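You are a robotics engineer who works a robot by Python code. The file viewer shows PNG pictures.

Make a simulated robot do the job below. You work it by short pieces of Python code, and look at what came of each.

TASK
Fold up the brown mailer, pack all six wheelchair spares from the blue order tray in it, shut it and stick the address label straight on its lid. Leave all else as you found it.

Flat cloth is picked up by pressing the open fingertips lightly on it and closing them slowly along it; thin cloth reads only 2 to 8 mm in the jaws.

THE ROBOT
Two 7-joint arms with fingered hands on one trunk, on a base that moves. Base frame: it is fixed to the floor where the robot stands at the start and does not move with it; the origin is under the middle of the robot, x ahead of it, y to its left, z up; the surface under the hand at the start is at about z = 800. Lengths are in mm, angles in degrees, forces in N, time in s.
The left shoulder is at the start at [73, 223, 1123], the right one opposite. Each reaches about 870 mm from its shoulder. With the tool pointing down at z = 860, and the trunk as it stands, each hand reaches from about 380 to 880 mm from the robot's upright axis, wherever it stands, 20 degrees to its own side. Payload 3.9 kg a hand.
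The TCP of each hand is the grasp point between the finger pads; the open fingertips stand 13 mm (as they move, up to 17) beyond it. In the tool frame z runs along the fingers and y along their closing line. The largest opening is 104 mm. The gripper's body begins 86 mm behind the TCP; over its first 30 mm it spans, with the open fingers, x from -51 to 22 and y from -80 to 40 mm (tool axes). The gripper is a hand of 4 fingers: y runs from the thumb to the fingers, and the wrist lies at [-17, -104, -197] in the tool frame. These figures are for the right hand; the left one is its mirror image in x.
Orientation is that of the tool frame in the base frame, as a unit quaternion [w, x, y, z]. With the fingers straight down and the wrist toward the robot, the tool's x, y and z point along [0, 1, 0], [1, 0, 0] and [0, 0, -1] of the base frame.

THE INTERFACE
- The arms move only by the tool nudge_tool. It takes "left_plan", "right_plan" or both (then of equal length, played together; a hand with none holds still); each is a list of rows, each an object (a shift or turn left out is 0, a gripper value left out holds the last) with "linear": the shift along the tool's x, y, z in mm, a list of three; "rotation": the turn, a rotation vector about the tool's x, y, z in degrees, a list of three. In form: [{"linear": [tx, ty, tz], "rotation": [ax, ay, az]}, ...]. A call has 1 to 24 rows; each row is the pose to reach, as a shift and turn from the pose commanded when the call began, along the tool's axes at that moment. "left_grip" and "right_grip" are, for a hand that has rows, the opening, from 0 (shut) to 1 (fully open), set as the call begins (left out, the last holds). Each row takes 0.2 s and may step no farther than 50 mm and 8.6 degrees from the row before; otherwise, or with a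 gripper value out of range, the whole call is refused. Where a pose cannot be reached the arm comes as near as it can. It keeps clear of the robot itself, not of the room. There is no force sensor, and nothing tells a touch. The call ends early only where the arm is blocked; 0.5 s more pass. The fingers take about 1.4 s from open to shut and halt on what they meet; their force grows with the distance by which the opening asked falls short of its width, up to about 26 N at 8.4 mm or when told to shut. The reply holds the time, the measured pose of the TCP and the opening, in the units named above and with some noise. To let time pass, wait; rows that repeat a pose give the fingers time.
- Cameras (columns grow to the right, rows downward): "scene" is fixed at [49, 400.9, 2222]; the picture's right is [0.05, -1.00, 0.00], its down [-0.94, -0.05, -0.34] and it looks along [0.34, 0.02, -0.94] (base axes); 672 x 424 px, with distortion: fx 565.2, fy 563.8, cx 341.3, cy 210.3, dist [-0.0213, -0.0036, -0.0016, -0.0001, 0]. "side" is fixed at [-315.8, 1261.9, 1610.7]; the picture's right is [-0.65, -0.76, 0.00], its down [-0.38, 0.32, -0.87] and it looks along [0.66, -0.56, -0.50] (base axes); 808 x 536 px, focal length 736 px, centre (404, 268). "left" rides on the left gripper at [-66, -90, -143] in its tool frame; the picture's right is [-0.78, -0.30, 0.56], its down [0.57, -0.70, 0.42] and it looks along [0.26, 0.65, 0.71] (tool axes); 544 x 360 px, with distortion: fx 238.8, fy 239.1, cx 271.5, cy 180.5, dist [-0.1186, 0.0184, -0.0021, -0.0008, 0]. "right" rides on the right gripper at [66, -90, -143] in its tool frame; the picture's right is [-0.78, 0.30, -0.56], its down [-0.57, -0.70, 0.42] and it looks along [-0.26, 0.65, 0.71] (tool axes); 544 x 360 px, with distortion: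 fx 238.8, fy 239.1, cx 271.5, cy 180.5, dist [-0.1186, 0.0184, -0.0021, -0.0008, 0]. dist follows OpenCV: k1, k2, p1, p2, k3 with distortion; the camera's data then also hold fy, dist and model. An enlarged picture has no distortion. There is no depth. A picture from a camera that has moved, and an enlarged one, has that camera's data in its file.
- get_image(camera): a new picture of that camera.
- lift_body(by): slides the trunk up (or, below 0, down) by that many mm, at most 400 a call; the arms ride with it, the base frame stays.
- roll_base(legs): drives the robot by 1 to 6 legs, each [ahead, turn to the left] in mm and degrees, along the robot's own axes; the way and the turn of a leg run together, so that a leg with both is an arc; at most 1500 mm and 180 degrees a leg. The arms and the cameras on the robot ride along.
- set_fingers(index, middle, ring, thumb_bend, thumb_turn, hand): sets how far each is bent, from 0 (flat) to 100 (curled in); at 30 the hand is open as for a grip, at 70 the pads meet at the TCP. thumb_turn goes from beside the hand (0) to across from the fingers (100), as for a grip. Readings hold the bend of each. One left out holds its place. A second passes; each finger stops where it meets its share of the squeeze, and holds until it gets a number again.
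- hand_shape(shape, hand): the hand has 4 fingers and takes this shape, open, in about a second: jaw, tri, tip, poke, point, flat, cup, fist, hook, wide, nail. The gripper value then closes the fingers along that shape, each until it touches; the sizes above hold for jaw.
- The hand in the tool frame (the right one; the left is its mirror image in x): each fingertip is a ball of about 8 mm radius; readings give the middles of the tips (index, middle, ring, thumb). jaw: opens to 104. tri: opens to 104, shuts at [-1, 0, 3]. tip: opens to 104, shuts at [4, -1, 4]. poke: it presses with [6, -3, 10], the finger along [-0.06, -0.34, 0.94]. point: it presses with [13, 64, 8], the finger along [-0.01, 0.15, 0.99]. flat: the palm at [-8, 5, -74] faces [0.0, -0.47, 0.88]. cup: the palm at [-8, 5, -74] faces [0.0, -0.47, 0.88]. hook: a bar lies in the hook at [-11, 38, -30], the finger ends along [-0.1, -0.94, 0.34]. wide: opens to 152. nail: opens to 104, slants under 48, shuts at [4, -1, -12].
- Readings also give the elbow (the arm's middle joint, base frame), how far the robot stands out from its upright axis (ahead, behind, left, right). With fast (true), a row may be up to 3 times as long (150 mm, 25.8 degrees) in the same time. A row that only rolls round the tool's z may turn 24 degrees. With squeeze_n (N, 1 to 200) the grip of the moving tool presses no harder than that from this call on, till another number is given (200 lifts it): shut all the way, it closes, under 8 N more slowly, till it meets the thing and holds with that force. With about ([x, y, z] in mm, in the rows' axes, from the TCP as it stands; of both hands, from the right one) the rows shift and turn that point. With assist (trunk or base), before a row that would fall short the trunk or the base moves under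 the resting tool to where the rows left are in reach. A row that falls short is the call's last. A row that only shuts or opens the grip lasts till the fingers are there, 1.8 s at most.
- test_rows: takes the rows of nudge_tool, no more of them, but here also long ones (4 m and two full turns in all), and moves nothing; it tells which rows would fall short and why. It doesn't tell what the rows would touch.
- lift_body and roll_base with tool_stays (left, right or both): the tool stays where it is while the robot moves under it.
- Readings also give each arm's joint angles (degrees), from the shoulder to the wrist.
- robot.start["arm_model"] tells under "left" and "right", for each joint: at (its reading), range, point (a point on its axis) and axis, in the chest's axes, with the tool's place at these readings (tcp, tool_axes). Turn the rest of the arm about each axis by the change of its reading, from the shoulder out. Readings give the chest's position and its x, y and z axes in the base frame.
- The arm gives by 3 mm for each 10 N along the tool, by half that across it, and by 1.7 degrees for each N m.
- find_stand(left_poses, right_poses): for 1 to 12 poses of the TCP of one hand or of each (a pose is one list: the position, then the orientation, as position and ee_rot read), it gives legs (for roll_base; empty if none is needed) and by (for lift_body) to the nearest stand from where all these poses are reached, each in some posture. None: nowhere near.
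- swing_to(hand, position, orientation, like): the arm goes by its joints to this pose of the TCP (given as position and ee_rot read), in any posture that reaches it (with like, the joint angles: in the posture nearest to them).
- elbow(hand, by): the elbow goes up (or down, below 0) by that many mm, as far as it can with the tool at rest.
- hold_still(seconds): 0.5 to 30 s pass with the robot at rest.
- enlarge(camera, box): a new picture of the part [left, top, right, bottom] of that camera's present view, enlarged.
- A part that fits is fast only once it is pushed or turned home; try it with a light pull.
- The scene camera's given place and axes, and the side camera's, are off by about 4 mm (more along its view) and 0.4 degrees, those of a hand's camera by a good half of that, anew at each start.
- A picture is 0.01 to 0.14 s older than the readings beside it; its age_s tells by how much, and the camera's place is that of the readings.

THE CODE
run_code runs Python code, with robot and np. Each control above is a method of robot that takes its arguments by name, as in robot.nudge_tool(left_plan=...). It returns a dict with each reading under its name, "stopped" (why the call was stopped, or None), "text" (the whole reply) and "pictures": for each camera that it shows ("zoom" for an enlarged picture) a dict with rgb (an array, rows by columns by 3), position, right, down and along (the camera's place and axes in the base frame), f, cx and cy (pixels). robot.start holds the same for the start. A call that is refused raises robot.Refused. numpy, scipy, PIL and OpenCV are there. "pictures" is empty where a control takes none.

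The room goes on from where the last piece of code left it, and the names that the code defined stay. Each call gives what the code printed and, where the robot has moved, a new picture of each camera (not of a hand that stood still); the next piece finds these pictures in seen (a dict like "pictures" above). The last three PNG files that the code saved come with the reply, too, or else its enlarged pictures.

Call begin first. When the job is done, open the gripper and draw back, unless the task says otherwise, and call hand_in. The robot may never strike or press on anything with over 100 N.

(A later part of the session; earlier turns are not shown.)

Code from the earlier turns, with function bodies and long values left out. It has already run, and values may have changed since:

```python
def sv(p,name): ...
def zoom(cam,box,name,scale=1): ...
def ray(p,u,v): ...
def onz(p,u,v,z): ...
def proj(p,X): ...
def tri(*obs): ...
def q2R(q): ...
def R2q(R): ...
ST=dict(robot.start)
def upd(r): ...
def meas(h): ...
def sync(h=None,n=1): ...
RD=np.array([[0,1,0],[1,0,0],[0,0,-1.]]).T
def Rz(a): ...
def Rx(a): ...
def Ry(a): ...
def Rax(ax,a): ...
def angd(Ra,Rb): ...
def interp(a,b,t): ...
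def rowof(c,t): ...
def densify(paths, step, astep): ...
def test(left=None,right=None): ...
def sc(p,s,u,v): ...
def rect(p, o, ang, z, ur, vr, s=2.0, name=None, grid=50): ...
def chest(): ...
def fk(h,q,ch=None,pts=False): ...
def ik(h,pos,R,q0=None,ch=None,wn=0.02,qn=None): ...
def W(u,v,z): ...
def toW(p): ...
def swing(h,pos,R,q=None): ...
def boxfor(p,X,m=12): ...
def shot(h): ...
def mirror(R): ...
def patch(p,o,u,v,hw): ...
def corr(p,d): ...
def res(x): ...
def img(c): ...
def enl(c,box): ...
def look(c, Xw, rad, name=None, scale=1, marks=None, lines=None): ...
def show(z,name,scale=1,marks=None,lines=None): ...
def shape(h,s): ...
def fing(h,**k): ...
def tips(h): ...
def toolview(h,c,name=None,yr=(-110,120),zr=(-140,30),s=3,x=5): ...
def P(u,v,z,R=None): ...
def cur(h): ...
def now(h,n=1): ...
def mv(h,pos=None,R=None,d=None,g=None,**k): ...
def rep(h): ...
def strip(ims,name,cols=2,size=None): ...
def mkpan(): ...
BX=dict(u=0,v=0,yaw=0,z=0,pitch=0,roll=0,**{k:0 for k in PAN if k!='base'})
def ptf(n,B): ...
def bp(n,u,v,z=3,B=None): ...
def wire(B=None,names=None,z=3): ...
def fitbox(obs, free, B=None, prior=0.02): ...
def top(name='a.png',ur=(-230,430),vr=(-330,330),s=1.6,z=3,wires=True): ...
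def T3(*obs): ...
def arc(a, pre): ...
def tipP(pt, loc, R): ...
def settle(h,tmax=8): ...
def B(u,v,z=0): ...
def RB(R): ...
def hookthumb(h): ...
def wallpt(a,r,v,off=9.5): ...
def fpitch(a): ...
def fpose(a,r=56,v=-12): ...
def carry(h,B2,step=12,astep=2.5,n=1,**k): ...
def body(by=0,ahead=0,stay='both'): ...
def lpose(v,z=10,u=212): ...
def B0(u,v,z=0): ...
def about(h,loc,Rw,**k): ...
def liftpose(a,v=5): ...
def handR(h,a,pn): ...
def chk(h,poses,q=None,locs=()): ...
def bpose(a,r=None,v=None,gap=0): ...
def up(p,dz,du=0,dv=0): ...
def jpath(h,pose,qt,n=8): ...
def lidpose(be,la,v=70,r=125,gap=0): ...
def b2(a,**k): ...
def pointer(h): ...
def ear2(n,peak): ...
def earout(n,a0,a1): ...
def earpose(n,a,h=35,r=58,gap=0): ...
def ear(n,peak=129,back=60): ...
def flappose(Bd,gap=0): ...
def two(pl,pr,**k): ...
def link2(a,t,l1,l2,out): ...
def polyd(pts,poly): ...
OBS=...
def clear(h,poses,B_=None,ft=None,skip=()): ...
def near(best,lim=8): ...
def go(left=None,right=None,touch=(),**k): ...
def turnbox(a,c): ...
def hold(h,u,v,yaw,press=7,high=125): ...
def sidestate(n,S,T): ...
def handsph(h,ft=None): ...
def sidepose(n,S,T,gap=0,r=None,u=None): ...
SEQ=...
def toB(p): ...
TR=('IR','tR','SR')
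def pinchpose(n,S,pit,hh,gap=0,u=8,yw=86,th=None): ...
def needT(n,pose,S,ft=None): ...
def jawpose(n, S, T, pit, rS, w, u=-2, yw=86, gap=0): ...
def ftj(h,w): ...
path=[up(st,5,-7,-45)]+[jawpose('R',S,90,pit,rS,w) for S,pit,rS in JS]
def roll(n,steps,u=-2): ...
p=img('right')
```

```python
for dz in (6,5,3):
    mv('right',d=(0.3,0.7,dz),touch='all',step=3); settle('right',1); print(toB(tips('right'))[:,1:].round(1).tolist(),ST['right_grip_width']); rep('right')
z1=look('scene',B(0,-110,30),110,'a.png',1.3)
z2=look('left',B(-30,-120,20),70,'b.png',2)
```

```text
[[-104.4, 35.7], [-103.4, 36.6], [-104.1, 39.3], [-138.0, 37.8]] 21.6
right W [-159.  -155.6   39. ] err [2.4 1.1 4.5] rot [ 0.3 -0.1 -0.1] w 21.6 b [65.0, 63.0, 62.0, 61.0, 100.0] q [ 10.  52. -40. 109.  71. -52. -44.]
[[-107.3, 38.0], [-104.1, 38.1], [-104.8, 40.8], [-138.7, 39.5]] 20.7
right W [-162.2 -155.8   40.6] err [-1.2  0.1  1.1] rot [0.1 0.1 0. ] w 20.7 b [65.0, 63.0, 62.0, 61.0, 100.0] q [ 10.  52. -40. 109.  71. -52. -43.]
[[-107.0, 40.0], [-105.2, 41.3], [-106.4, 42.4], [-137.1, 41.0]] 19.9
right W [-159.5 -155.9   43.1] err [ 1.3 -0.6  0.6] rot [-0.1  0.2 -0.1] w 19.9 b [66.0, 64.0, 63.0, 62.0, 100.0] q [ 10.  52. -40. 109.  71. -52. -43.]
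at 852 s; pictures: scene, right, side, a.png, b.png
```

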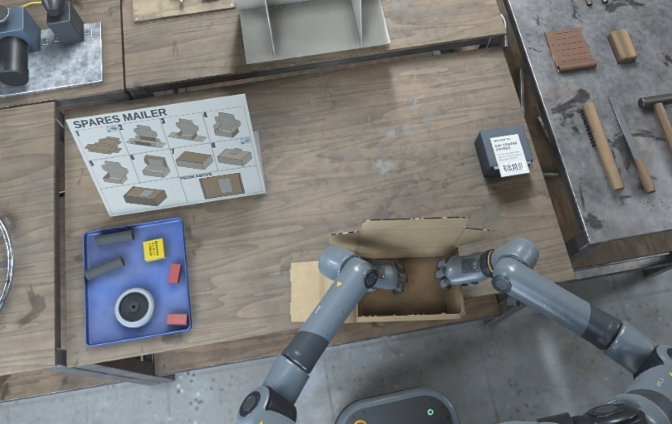

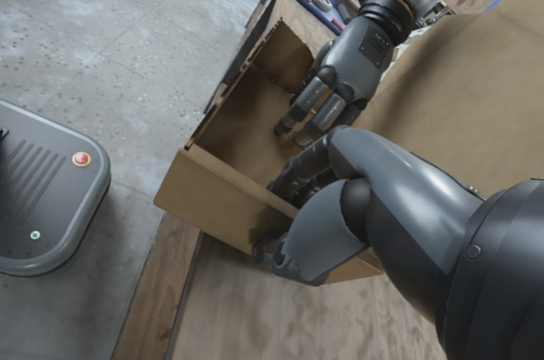

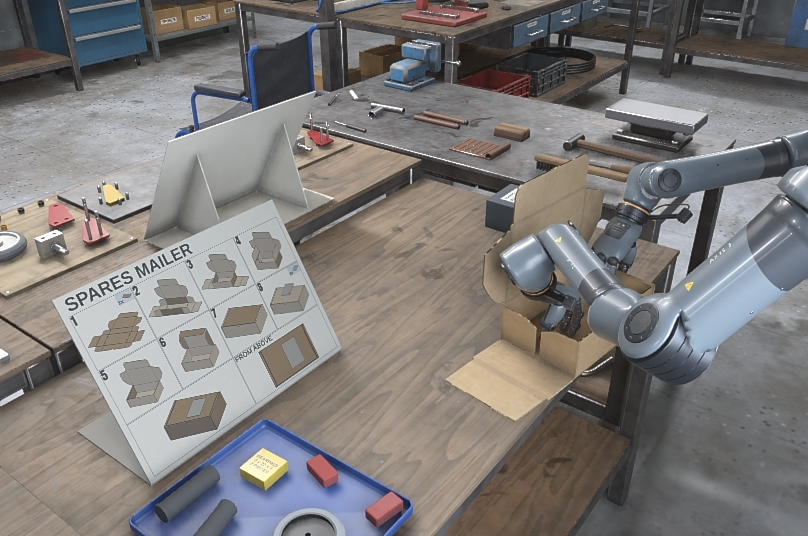

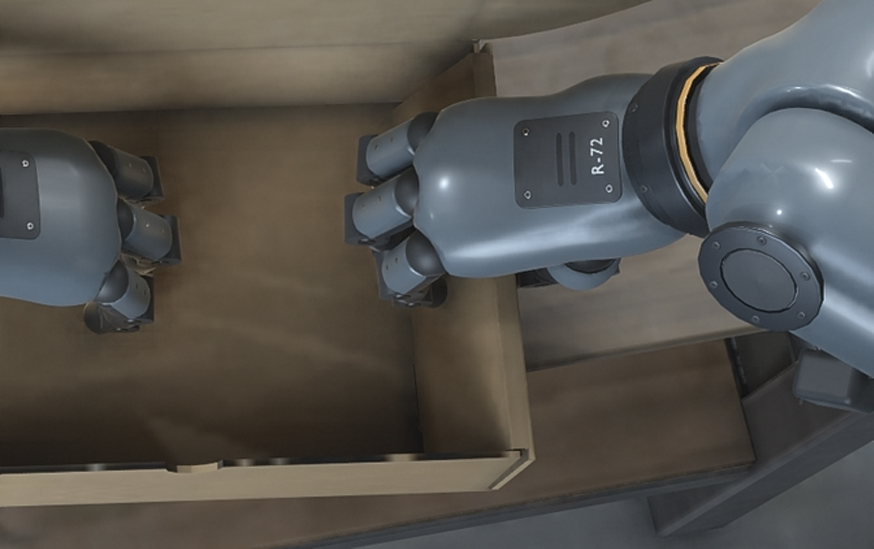

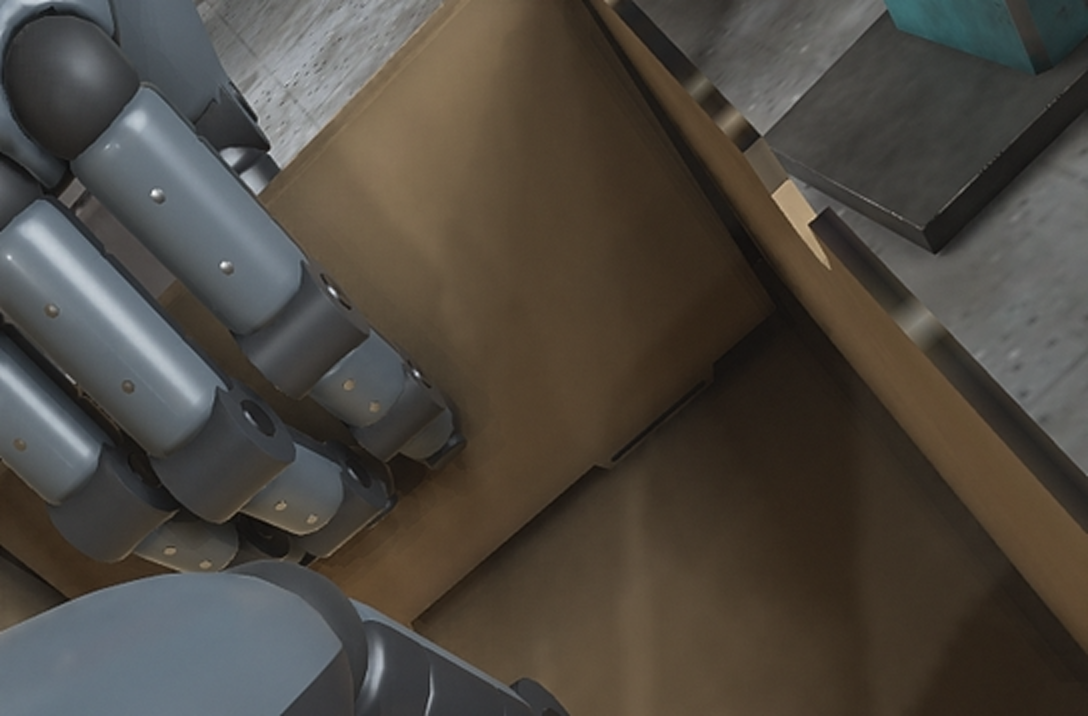

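```python
for dv,dz in ((-2,0.5),(-2,0.5),(-2,0.5)):
    mv('right',d=(0.16*dv,dv,dz),touch='all',step=3); settle('right',1); print(toB(tips('right'))[:,1:].round(1).tolist(),ST['right_grip_width']); rep('right')
z1=look('scene',B(0,-110,30),110,'a.png',1.3)
z2=look('left',B(-30,-120,20),70,'b.png',2)
```

```text
[[-109.4, 39.7], [-108.0, 40.7], [-108.7, 42.3], [-138.6, 40.1]] 18.2
right W [-160.5 -158.1   42.8] err [ 0.6 -0.8 -0.2] rot [0.  0.1 0. ] w 18.2 b [67.0, 65.0, 63.0, 62.0, 100.0] q [ 10.  53. -40. 110.  71. -52. -43.]
[[-112.6, 41.6], [-112.1, 41.7], [-111.2, 44.8], [-139.5, 42.6]] 14.9
right W [-161.6 -160.4   45.3] err [-0.2 -1.2  1.8] rot [0.  0.1 0. ] w 14.9 b [67.0, 66.0, 64.0, 65.0, 100.0] q [ 10.  53. -39. 110.  71. -52. -44.]
[[-116.5, 42.0], [-115.9, 42.7], [-115.5, 45.5], [-137.2, 44.5]] 9.4
right W [-161.3 -161.8   44.6] err [ 0.4 -0.6  0.6] rot [-0.1  0.2 -0.1] w 9.4 b [70.0, 68.0, 66.0, 67.0, 100.0] q [ 10.  53. -39. 110.  72. -52. -44.]
at 858 s; pictures: scene, right, side, a.png, b.png
```

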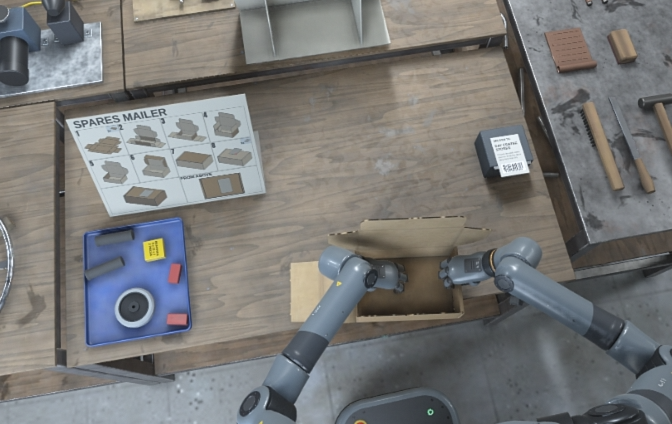

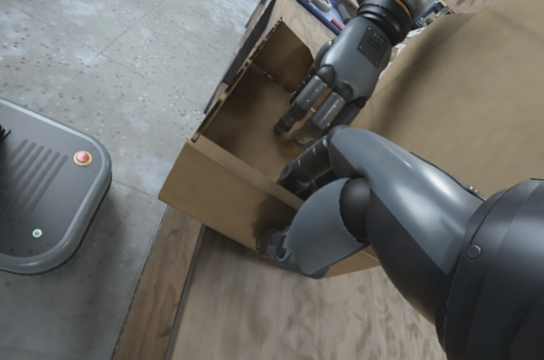

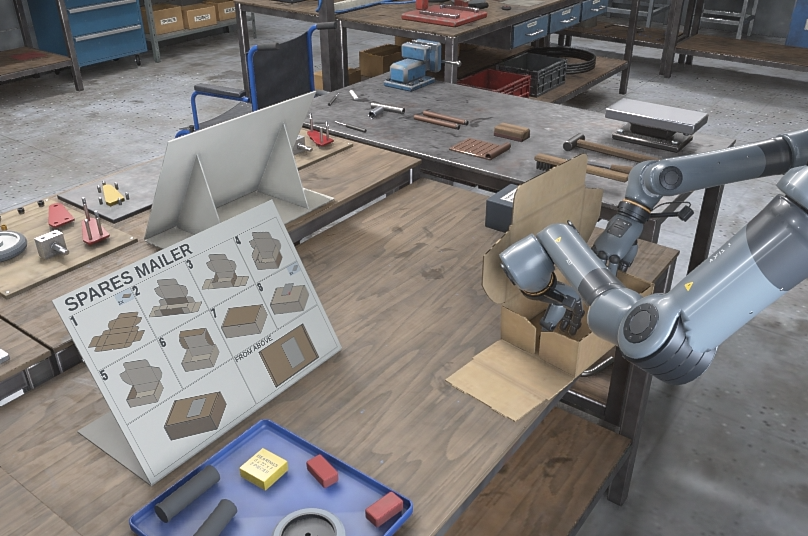

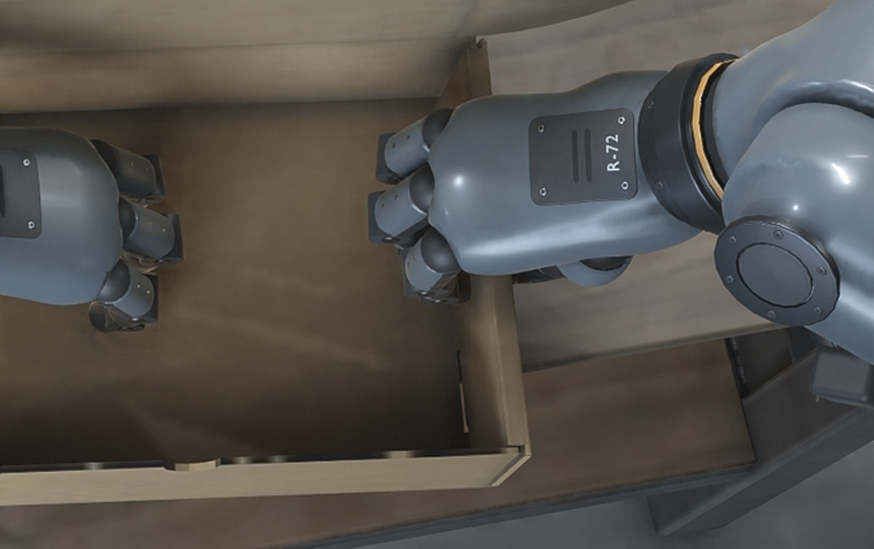

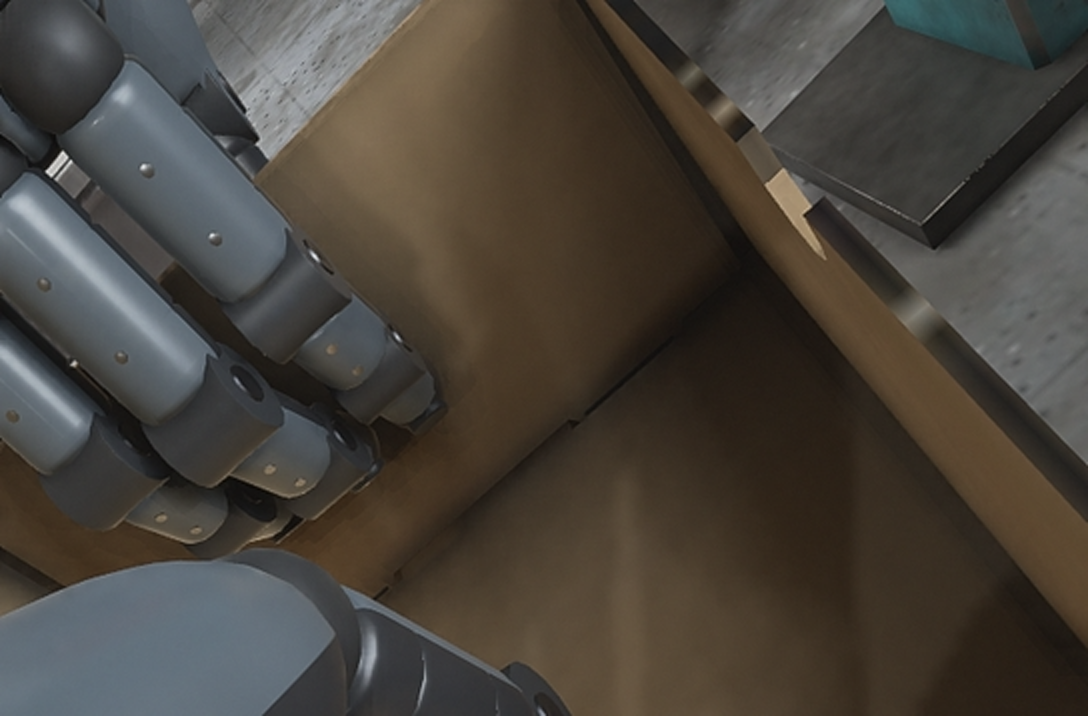

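```python
mv('right',d=(0.3,2,-2),touch='all',step=3); rep('right')
mv('right',g=0.2,touch='all'); settle('right',2); rep('right')
mv('right',g=0.45,touch='all'); settle('right',2); rep('right')
z1=look('scene',B(0,-110,30),110,'a.png',1.3)
z2=look('left',B(-30,-120,20),70,'b.png',2)
p=img('right'); show(p,'c.png',2,lines=wire(names=['SR','IR','tR']))
```

```text
right W [-161.5 -160.    43.1] err [-0.1 -0.8  1.1] rot [-0.1  0.2 -0.1] w 9.2 b [70.0, 68.0, 66.0, 67.0, 100.0] q [ 10.  53. -39. 110.  71. -52. -43.]
right W [-161.7 -158.1   43. ] err [-0.2  1.1  1. ] rot [-0.1  0.1 -0.1] w 19.8 b [62.0, 62.0, 62.0, 63.0, 100.0] q [ 10.  53. -39. 110.  71. -52. -43.]
right W [-161.6 -158.    43. ] err [-0.2  1.2  1. ] rot [-0.1  0.1 -0.1] w 44.5 b [52.0, 52.0, 52.0, 53.0, 100.0] q [ 10.  53. -39. 110.  71. -52. -43.]
at 864 s; pictures: scene, right, side, a.png, b.png, c.png
```

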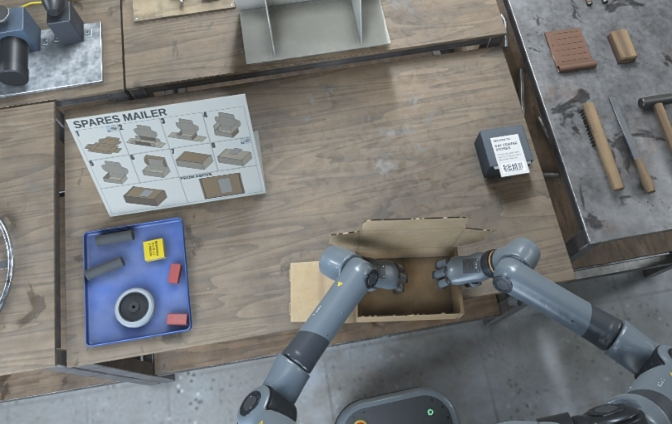

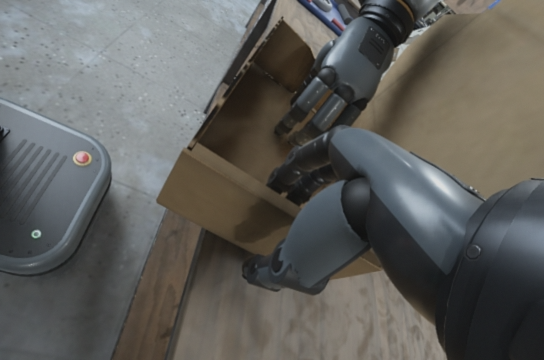

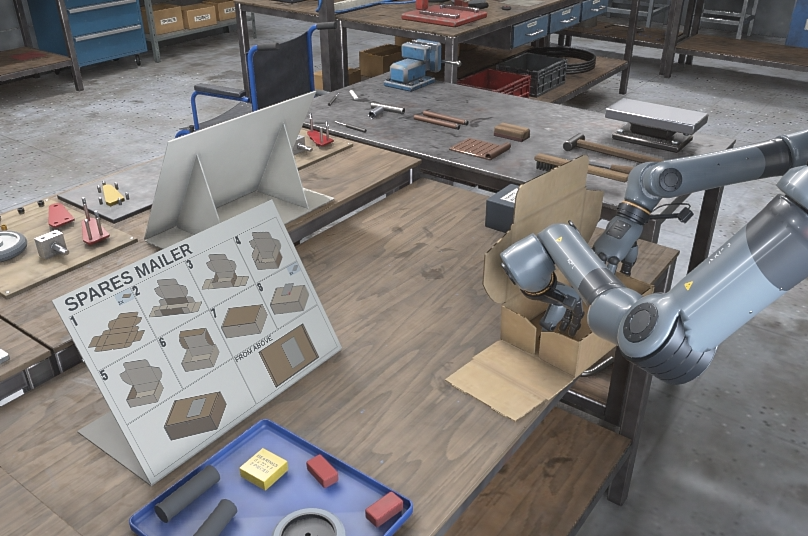

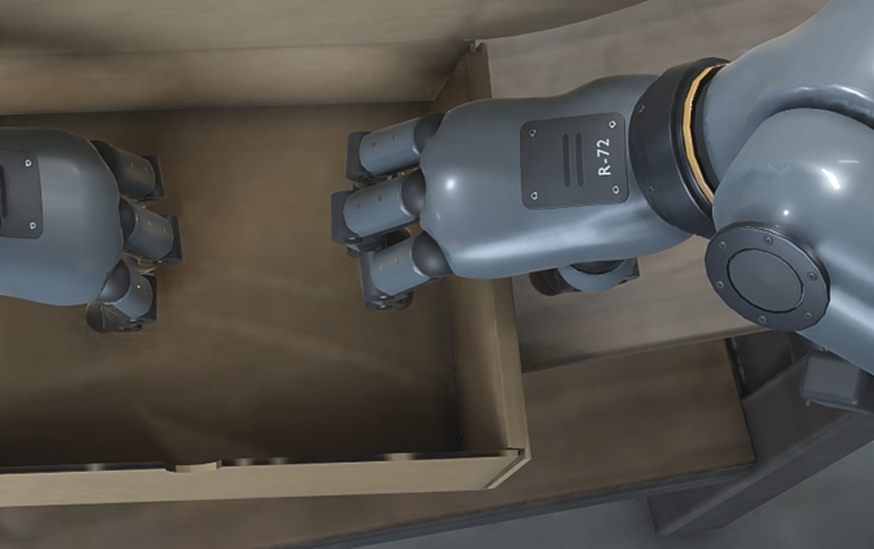

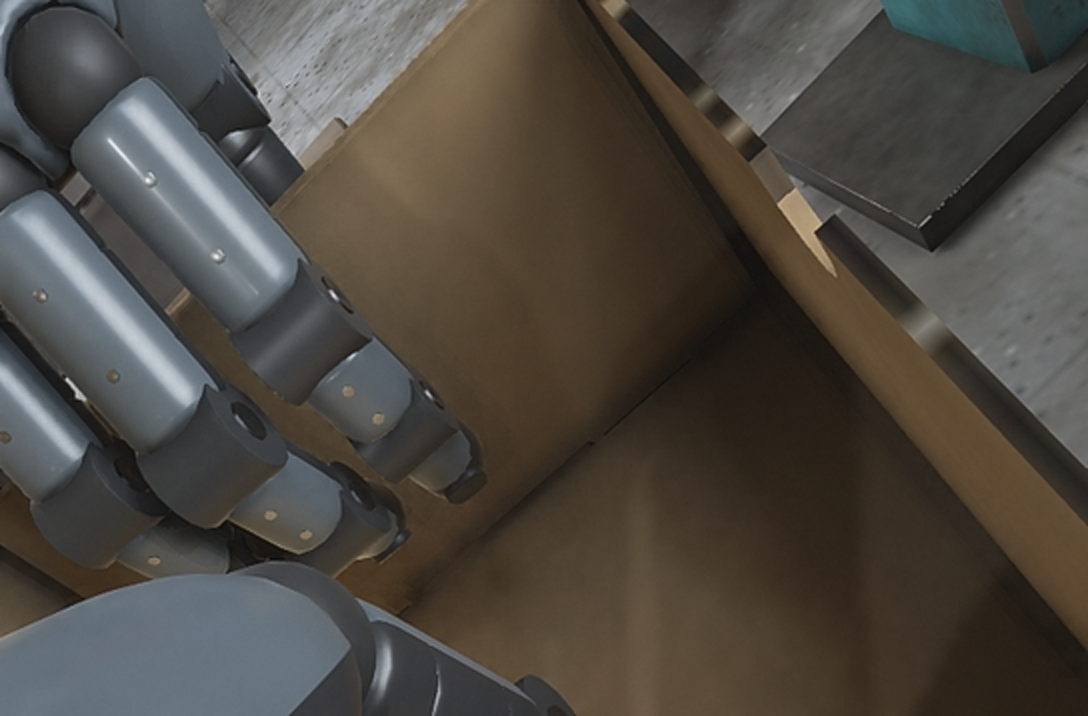

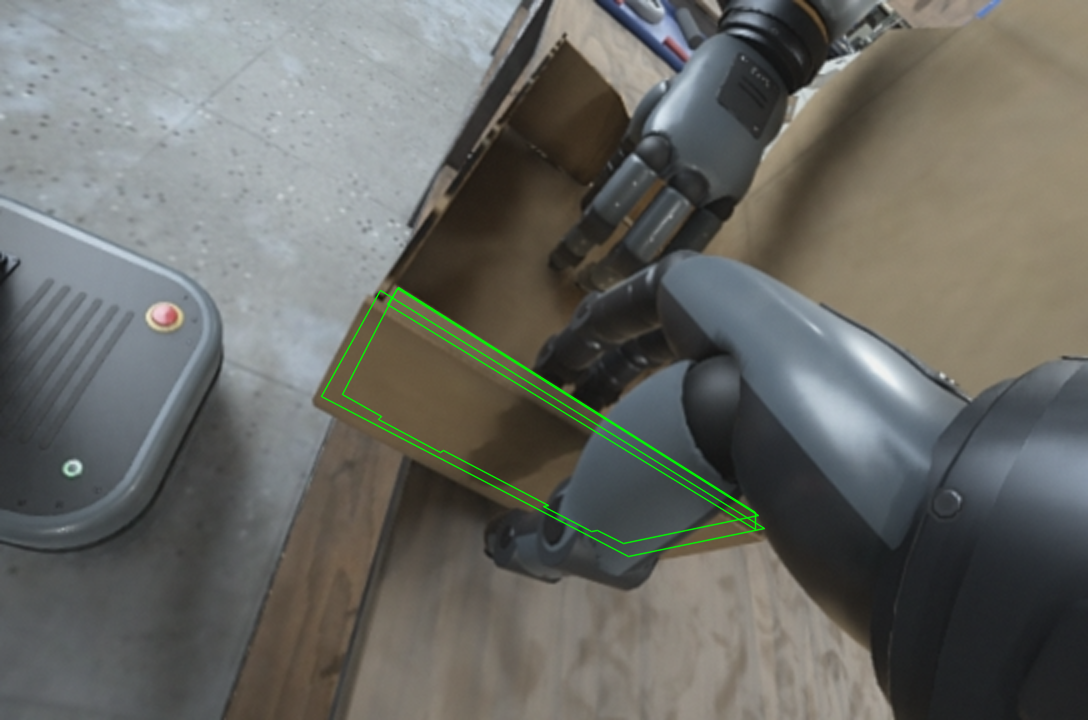

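```python
BX.update(SR=90,tR=90,IR=90,eFR=90,eBR=90)
mv('left',d=(0,-8,25),touch=('base','table','eFL','eBL')); mv('left',d=(0,0,110)); mv('left',d=(-90,130,60)); rep('left')
z1=look('scene',B(0,40,30),220,'a.png',1.6,lines=wire(names=['base','F','SL','IL','SR','lid']))
z2=look('side',B(0,40,60),220,'b.png',1.3,lines=wire(names=['base','F','SL','IL','SR','lid']))
print(OBS)
```

```text
left W [-221.2  145.8  208.6] err [4.1 2.1 7.2] rot [-0.  -0.5 -0.6] w 54.4 b [49.0, 49.0, 49.0, 49.0, 100.0] q [  9.  52. -20. 132.  84. -82. -48.]
{'disp': ((105, 232), (-440, -315), (0, 82)), 'label': ((78, 196), (-414, -337), (76, 84)), 'table': ((-195, 480), (-470, 900), (-60, 0))}
at 867 s; pictures: scene, left, side, a.png, b.png
```

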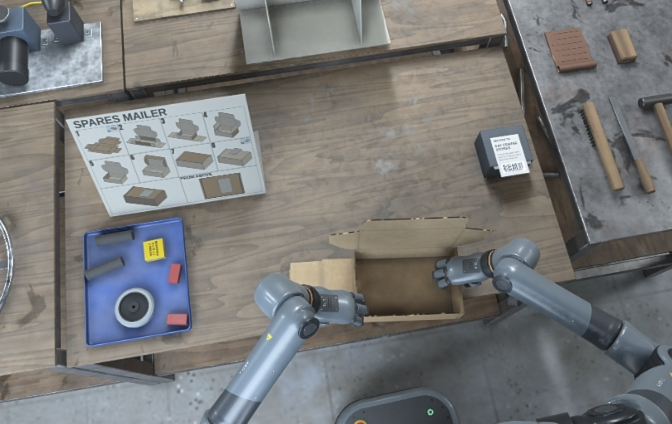

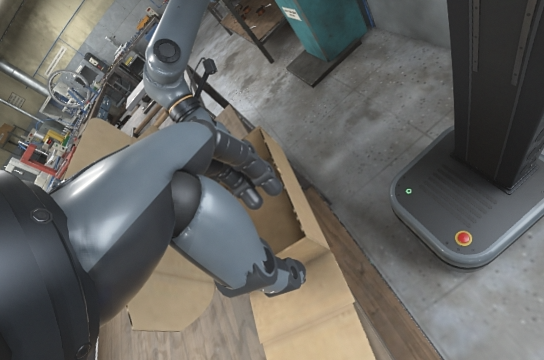

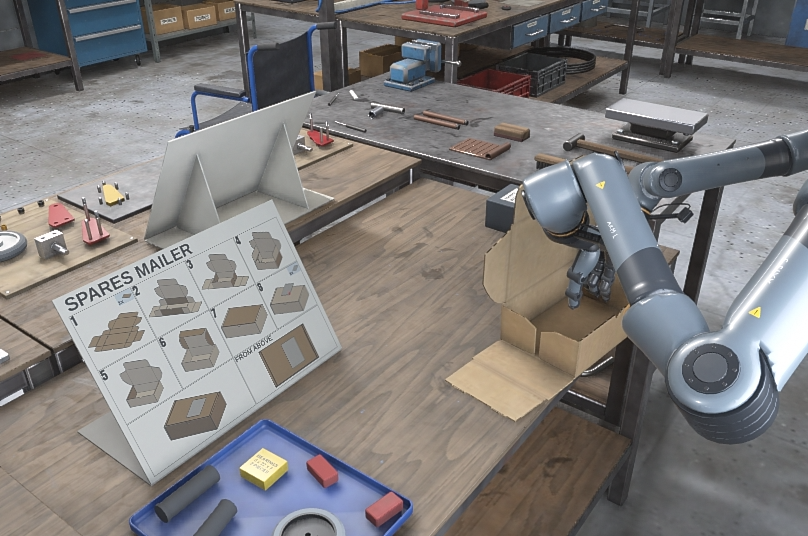

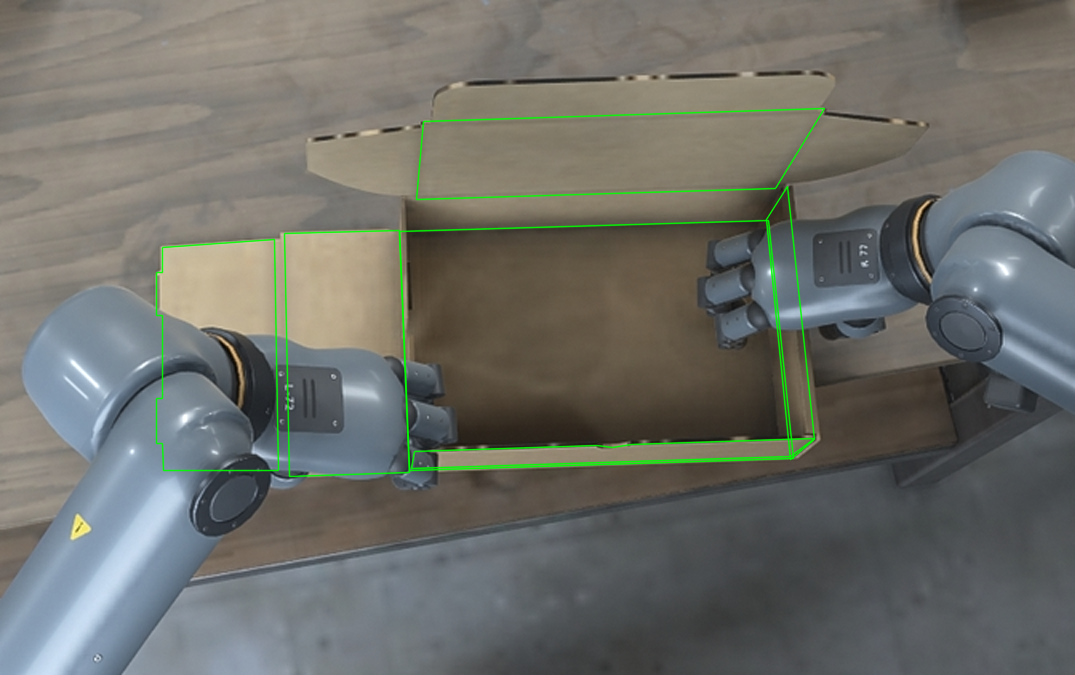

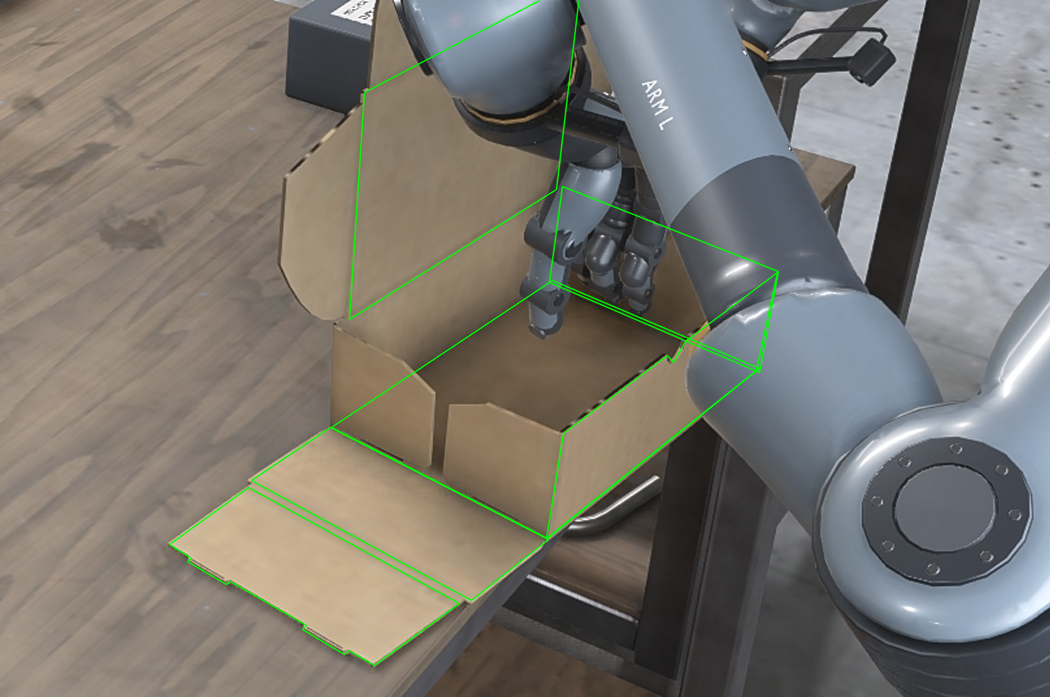

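```python
sync('left'); mv('left',d=(-20,110,30)); rep('left')
OBS['tray']=((-175,135),(470,765),(0,45))
R=RB(Rz(88)@RD)
mv('right',B(-4,-124.5,36),R,touch='all'); mv('right',g=0,touch='all',squeeze_n=22); settle('right',2); rep('right')
carry('right',dict(u=-135,v=5,yaw=9),n=4,touch='all'); rep('right')
z1=look('scene',B(0,40,30),220,'a.png',1.6,lines=wire(names=['base','F','SL','IL','SR','lid']))
z2=look('side',B(0,40,60),220,'b.png',1.3,lines=wire(names=['base','F','SL','IL','SR','lid']))
```

```text
left W [-241.5  254.6  236. ] err [-0.3 -1.2 -2.6] rot [0. 0. 0.] w 54.4 b [49.0, 49.0, 49.0, 49.0, 100.0] q [ -5.  61.   3. 131. 100. -88. -60.]
right W [-163.9 -158.4   36.4] err [ 0.9 -0.1  0.4] rot [-0.1  0.2 -0. ] w 1.8 b [70.0, 69.0, 69.0, 68.0, 100.0] q [ 10.  52. -40. 108.  72. -52. -46.]
right W [-119.9 -120.3   37. ] err [-0.4 -1.7  1. ] rot [0.1 0.1 0.2] w 1.6 b [69.0, 70.0, 70.0, 68.0, 100.0] q [ 26.  43. -45.  93.  82. -64. -65.]
at 874 s; pictures: scene, right, left, side, a.png, b.png
```

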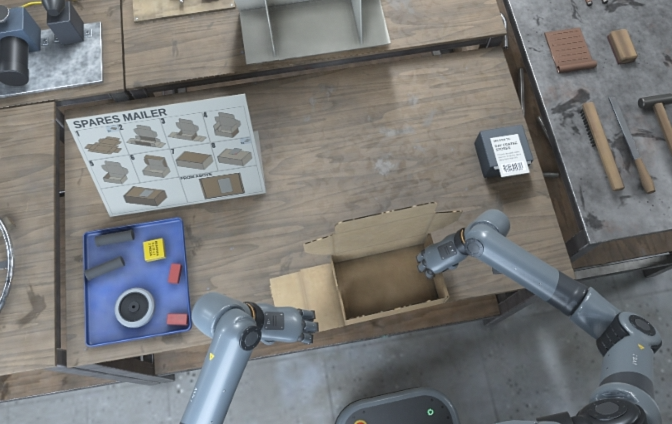

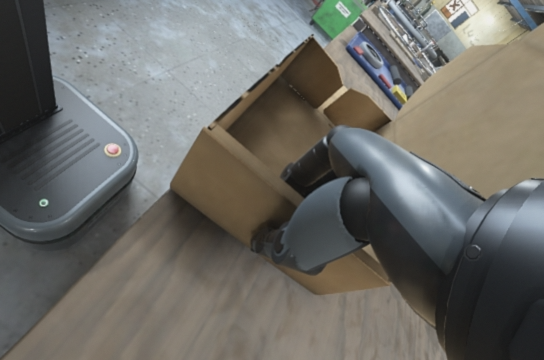

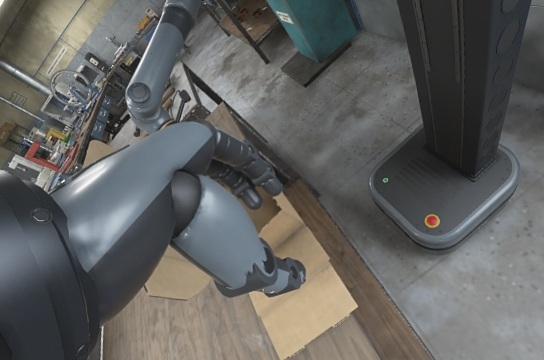

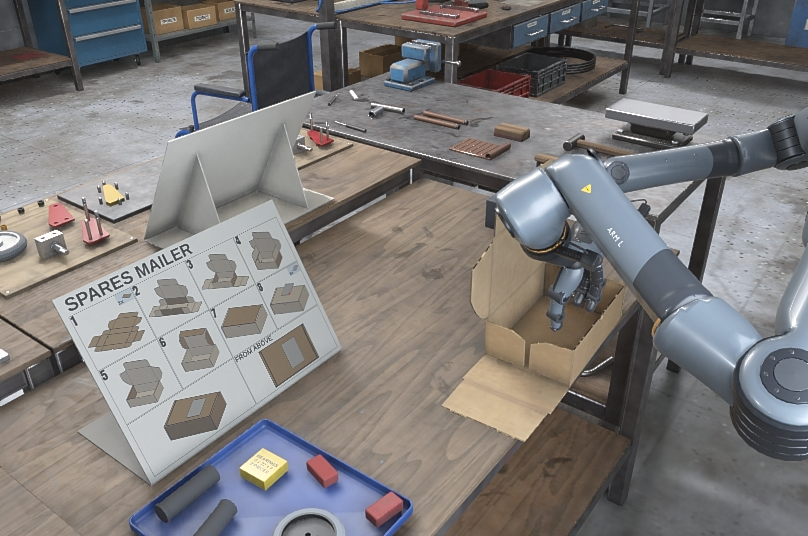

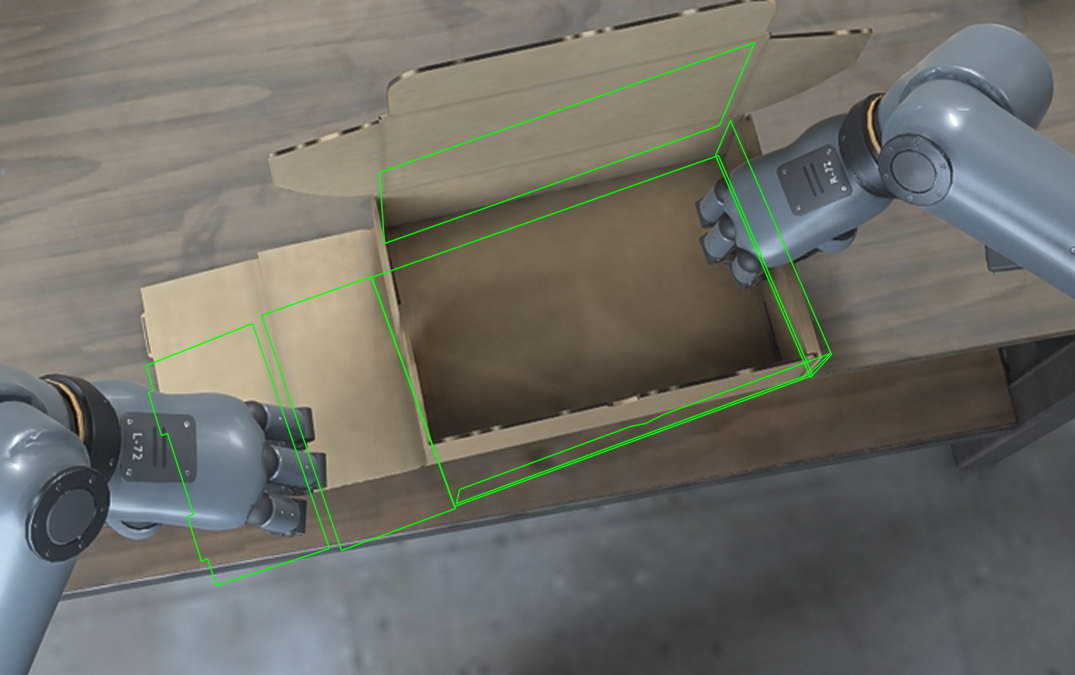

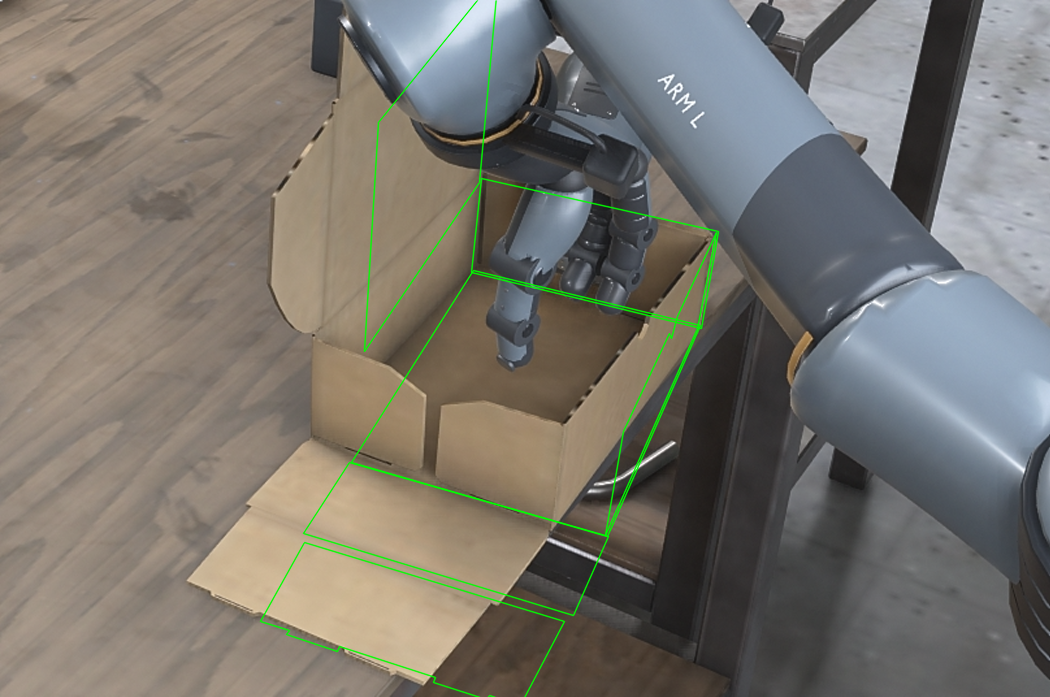

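```python
b=fitbox([(z1,1.6,141,288,'IL',75.5,288,3),(z1,1.6,258,252,'SL',82,205,3),(z1,1.6,424,464,'base',-81,126.5,3),(z1,1.6,822,355,'SR',-82,-205,0),(z2,1.3,188,580,'IL',75.5,288,3),(z2,1.3,427,683,'IL',-75.5,288,3),(z2,1.3,247,503,'SL',82,205,3)],['u','v','yaw']); BX.update(b)
carry('right',dict(u=-135,v=5,yaw=9),n=3,touch='all'); rep('right')
mv('right',g=0.45,touch='all',squeeze_n=200); settle('right',2)
z1=look('scene',B(0,40,30),220,'a.png',1.6,lines=wire(names=['base','F','SL','IL','SR','lid']))
z2=look('side',B(0,40,60),220,'b.png',1.3,lines=wire(names=['base','F','SL','IL','SR','lid']))
```

```text
{'u': -118.6, 'v': 6.6, 'yaw': 2.1} res [-0.4  0.6  0.8  0.6  1.4 -0.5 -1.2  0.1 -0.4  0.9 -1.4 -0.7  0.9 -0.2]
right W [-119.6 -120.1   36. ] err [ 1.1 -0.8  0. ] rot [ 0.1  0.1 -0.2] w 1.5 b [69.0, 70.0, 71.0, 68.0, 100.0] q [ 28.  42. -46.  90.  85. -68. -72.]
at 878 s; pictures: scene, right, side, a.png, b.png
```

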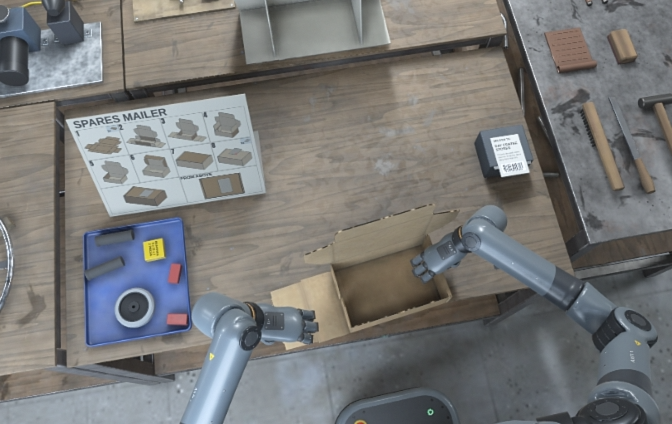

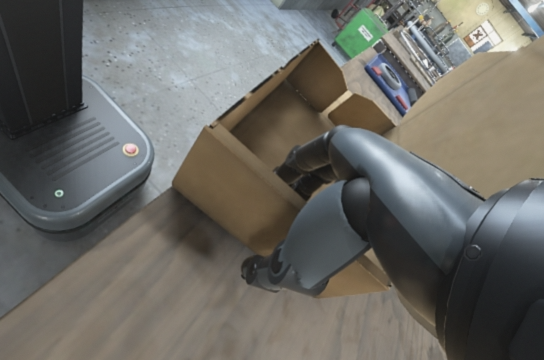

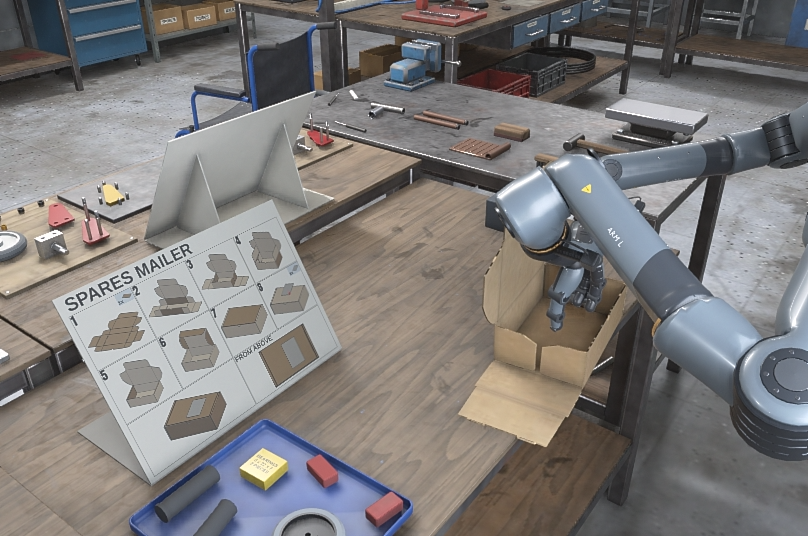

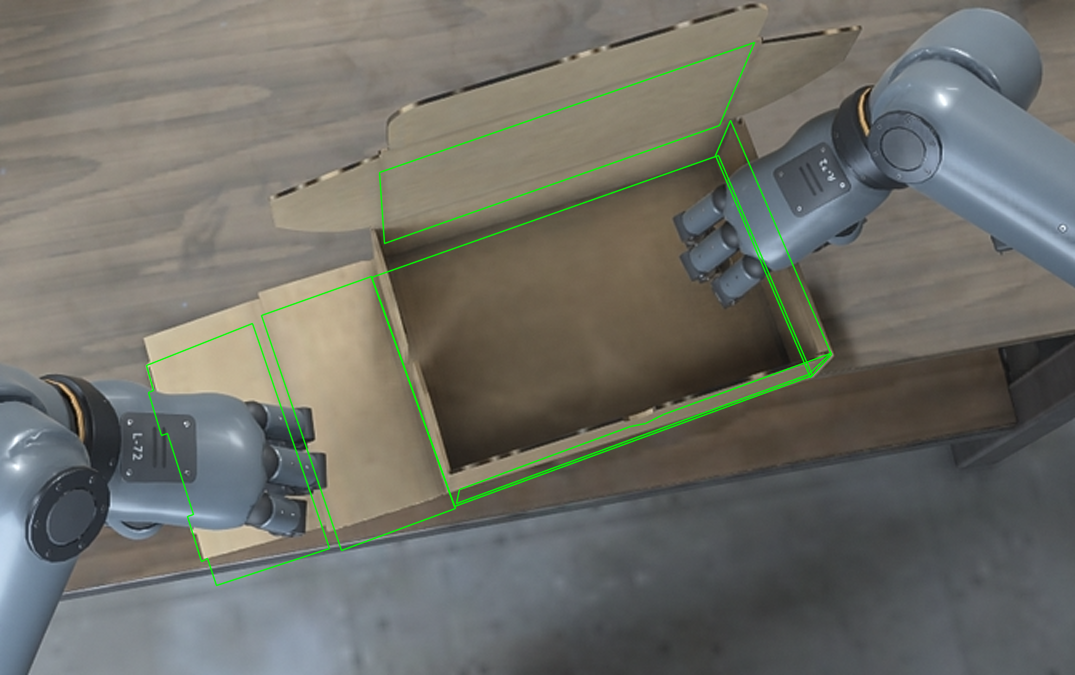

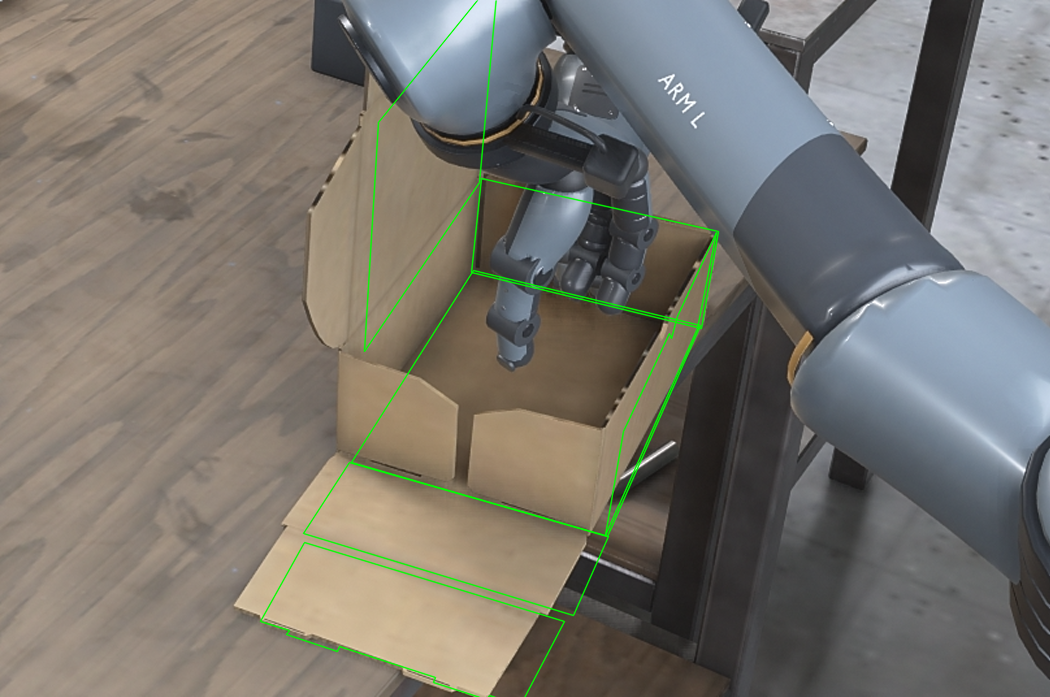

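```python
b=fitbox([(z1,1.6,144,338,'IL',75.5,288,3),(z1,1.6,259,292,'SL',82,205,3),(z1,1.6,203,559,'IL',-75.5,288,3),(z1,1.6,833,356,'SR',-82,-205,0),(z2,1.3,235,605,'IL',75.5,288,3),(z2,1.3,282,523,'SL',82,205,3)],['u','v','yaw']); BX.update(b)
OBS['table']=((-191,480),(-470,900),(-60,0))
pointer('left')
st0=sidepose('L',0,0,r=318,gap=10)
path=[up(st0,160),up(st0,50),st0,sidepose('L',0,0,gap=10)]
print([toW(p[0]).round() for p in path])
print({k:v for k,v in clear('left',densify({'left':path},8,4)['left']).items() if v[0]<25})
for S,T in SEQ[:8]:
    c=clear('left',[sidepose('L',S,T)],B_=sidestate('L',S,T)); print(S,T,{k:v[:2] for k,v in c.items() if v[0]<15})
print(test(left=path+[sidepose('L',S,T) for S,T in SEQ[1:]])['text'][:400])
```

```text
{'u': -130.2, 'v': 5.2, 'yaw': 6.3} res [-0.1 -0.2  1.1  0.4  0.1 -0.3 -1.1 -0.2 -0.8  0.8  1.1 -0.5]
[[-16.9, 95.0, -23.3], [10.9, -7.6, -56.2], [30.2, -9.8, -61.6], [-18.6, 30.0, -27.1]]
[array([-245.,  403.,   89.]), array([-245.,  403.,  -21.]), array([-245.,  403.,  -71.]), array([-239.,  353.,  -71.])]
{'IL': (1.7, 'index', 54), 'table': (2.0, 'palm', 54)}
0 0 {'IL': (-3.3, 'index'), 'table': (4.7, 'ring')}
5 2 {'IL': (-3.2, 'index'), 'table': (4.8, 'ring')}
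10 4 {'IL': (-3.2, 'index'), 'table': (9.1, 'ring')}
15 6 {'IL': (-3.0, 'index')}
20 8 {'IL': (-2.9, 'index')}
30 12 {'IL': (-0.0, 'index')}
40 16 {'IL': (0.3, 'indextip')}
50 20 {'IL': (0.1, 'indextip')}
every row is in reach
left fingertips at the last pose, as now bent (base frame): [[321.0, 355.0, 857.0], [309.0, 420.0, 946.0], [325.0, 430.0, 951.0], [290.0, 394.0, 900.0]]
at 883 s; pictures: scene, left, side
```

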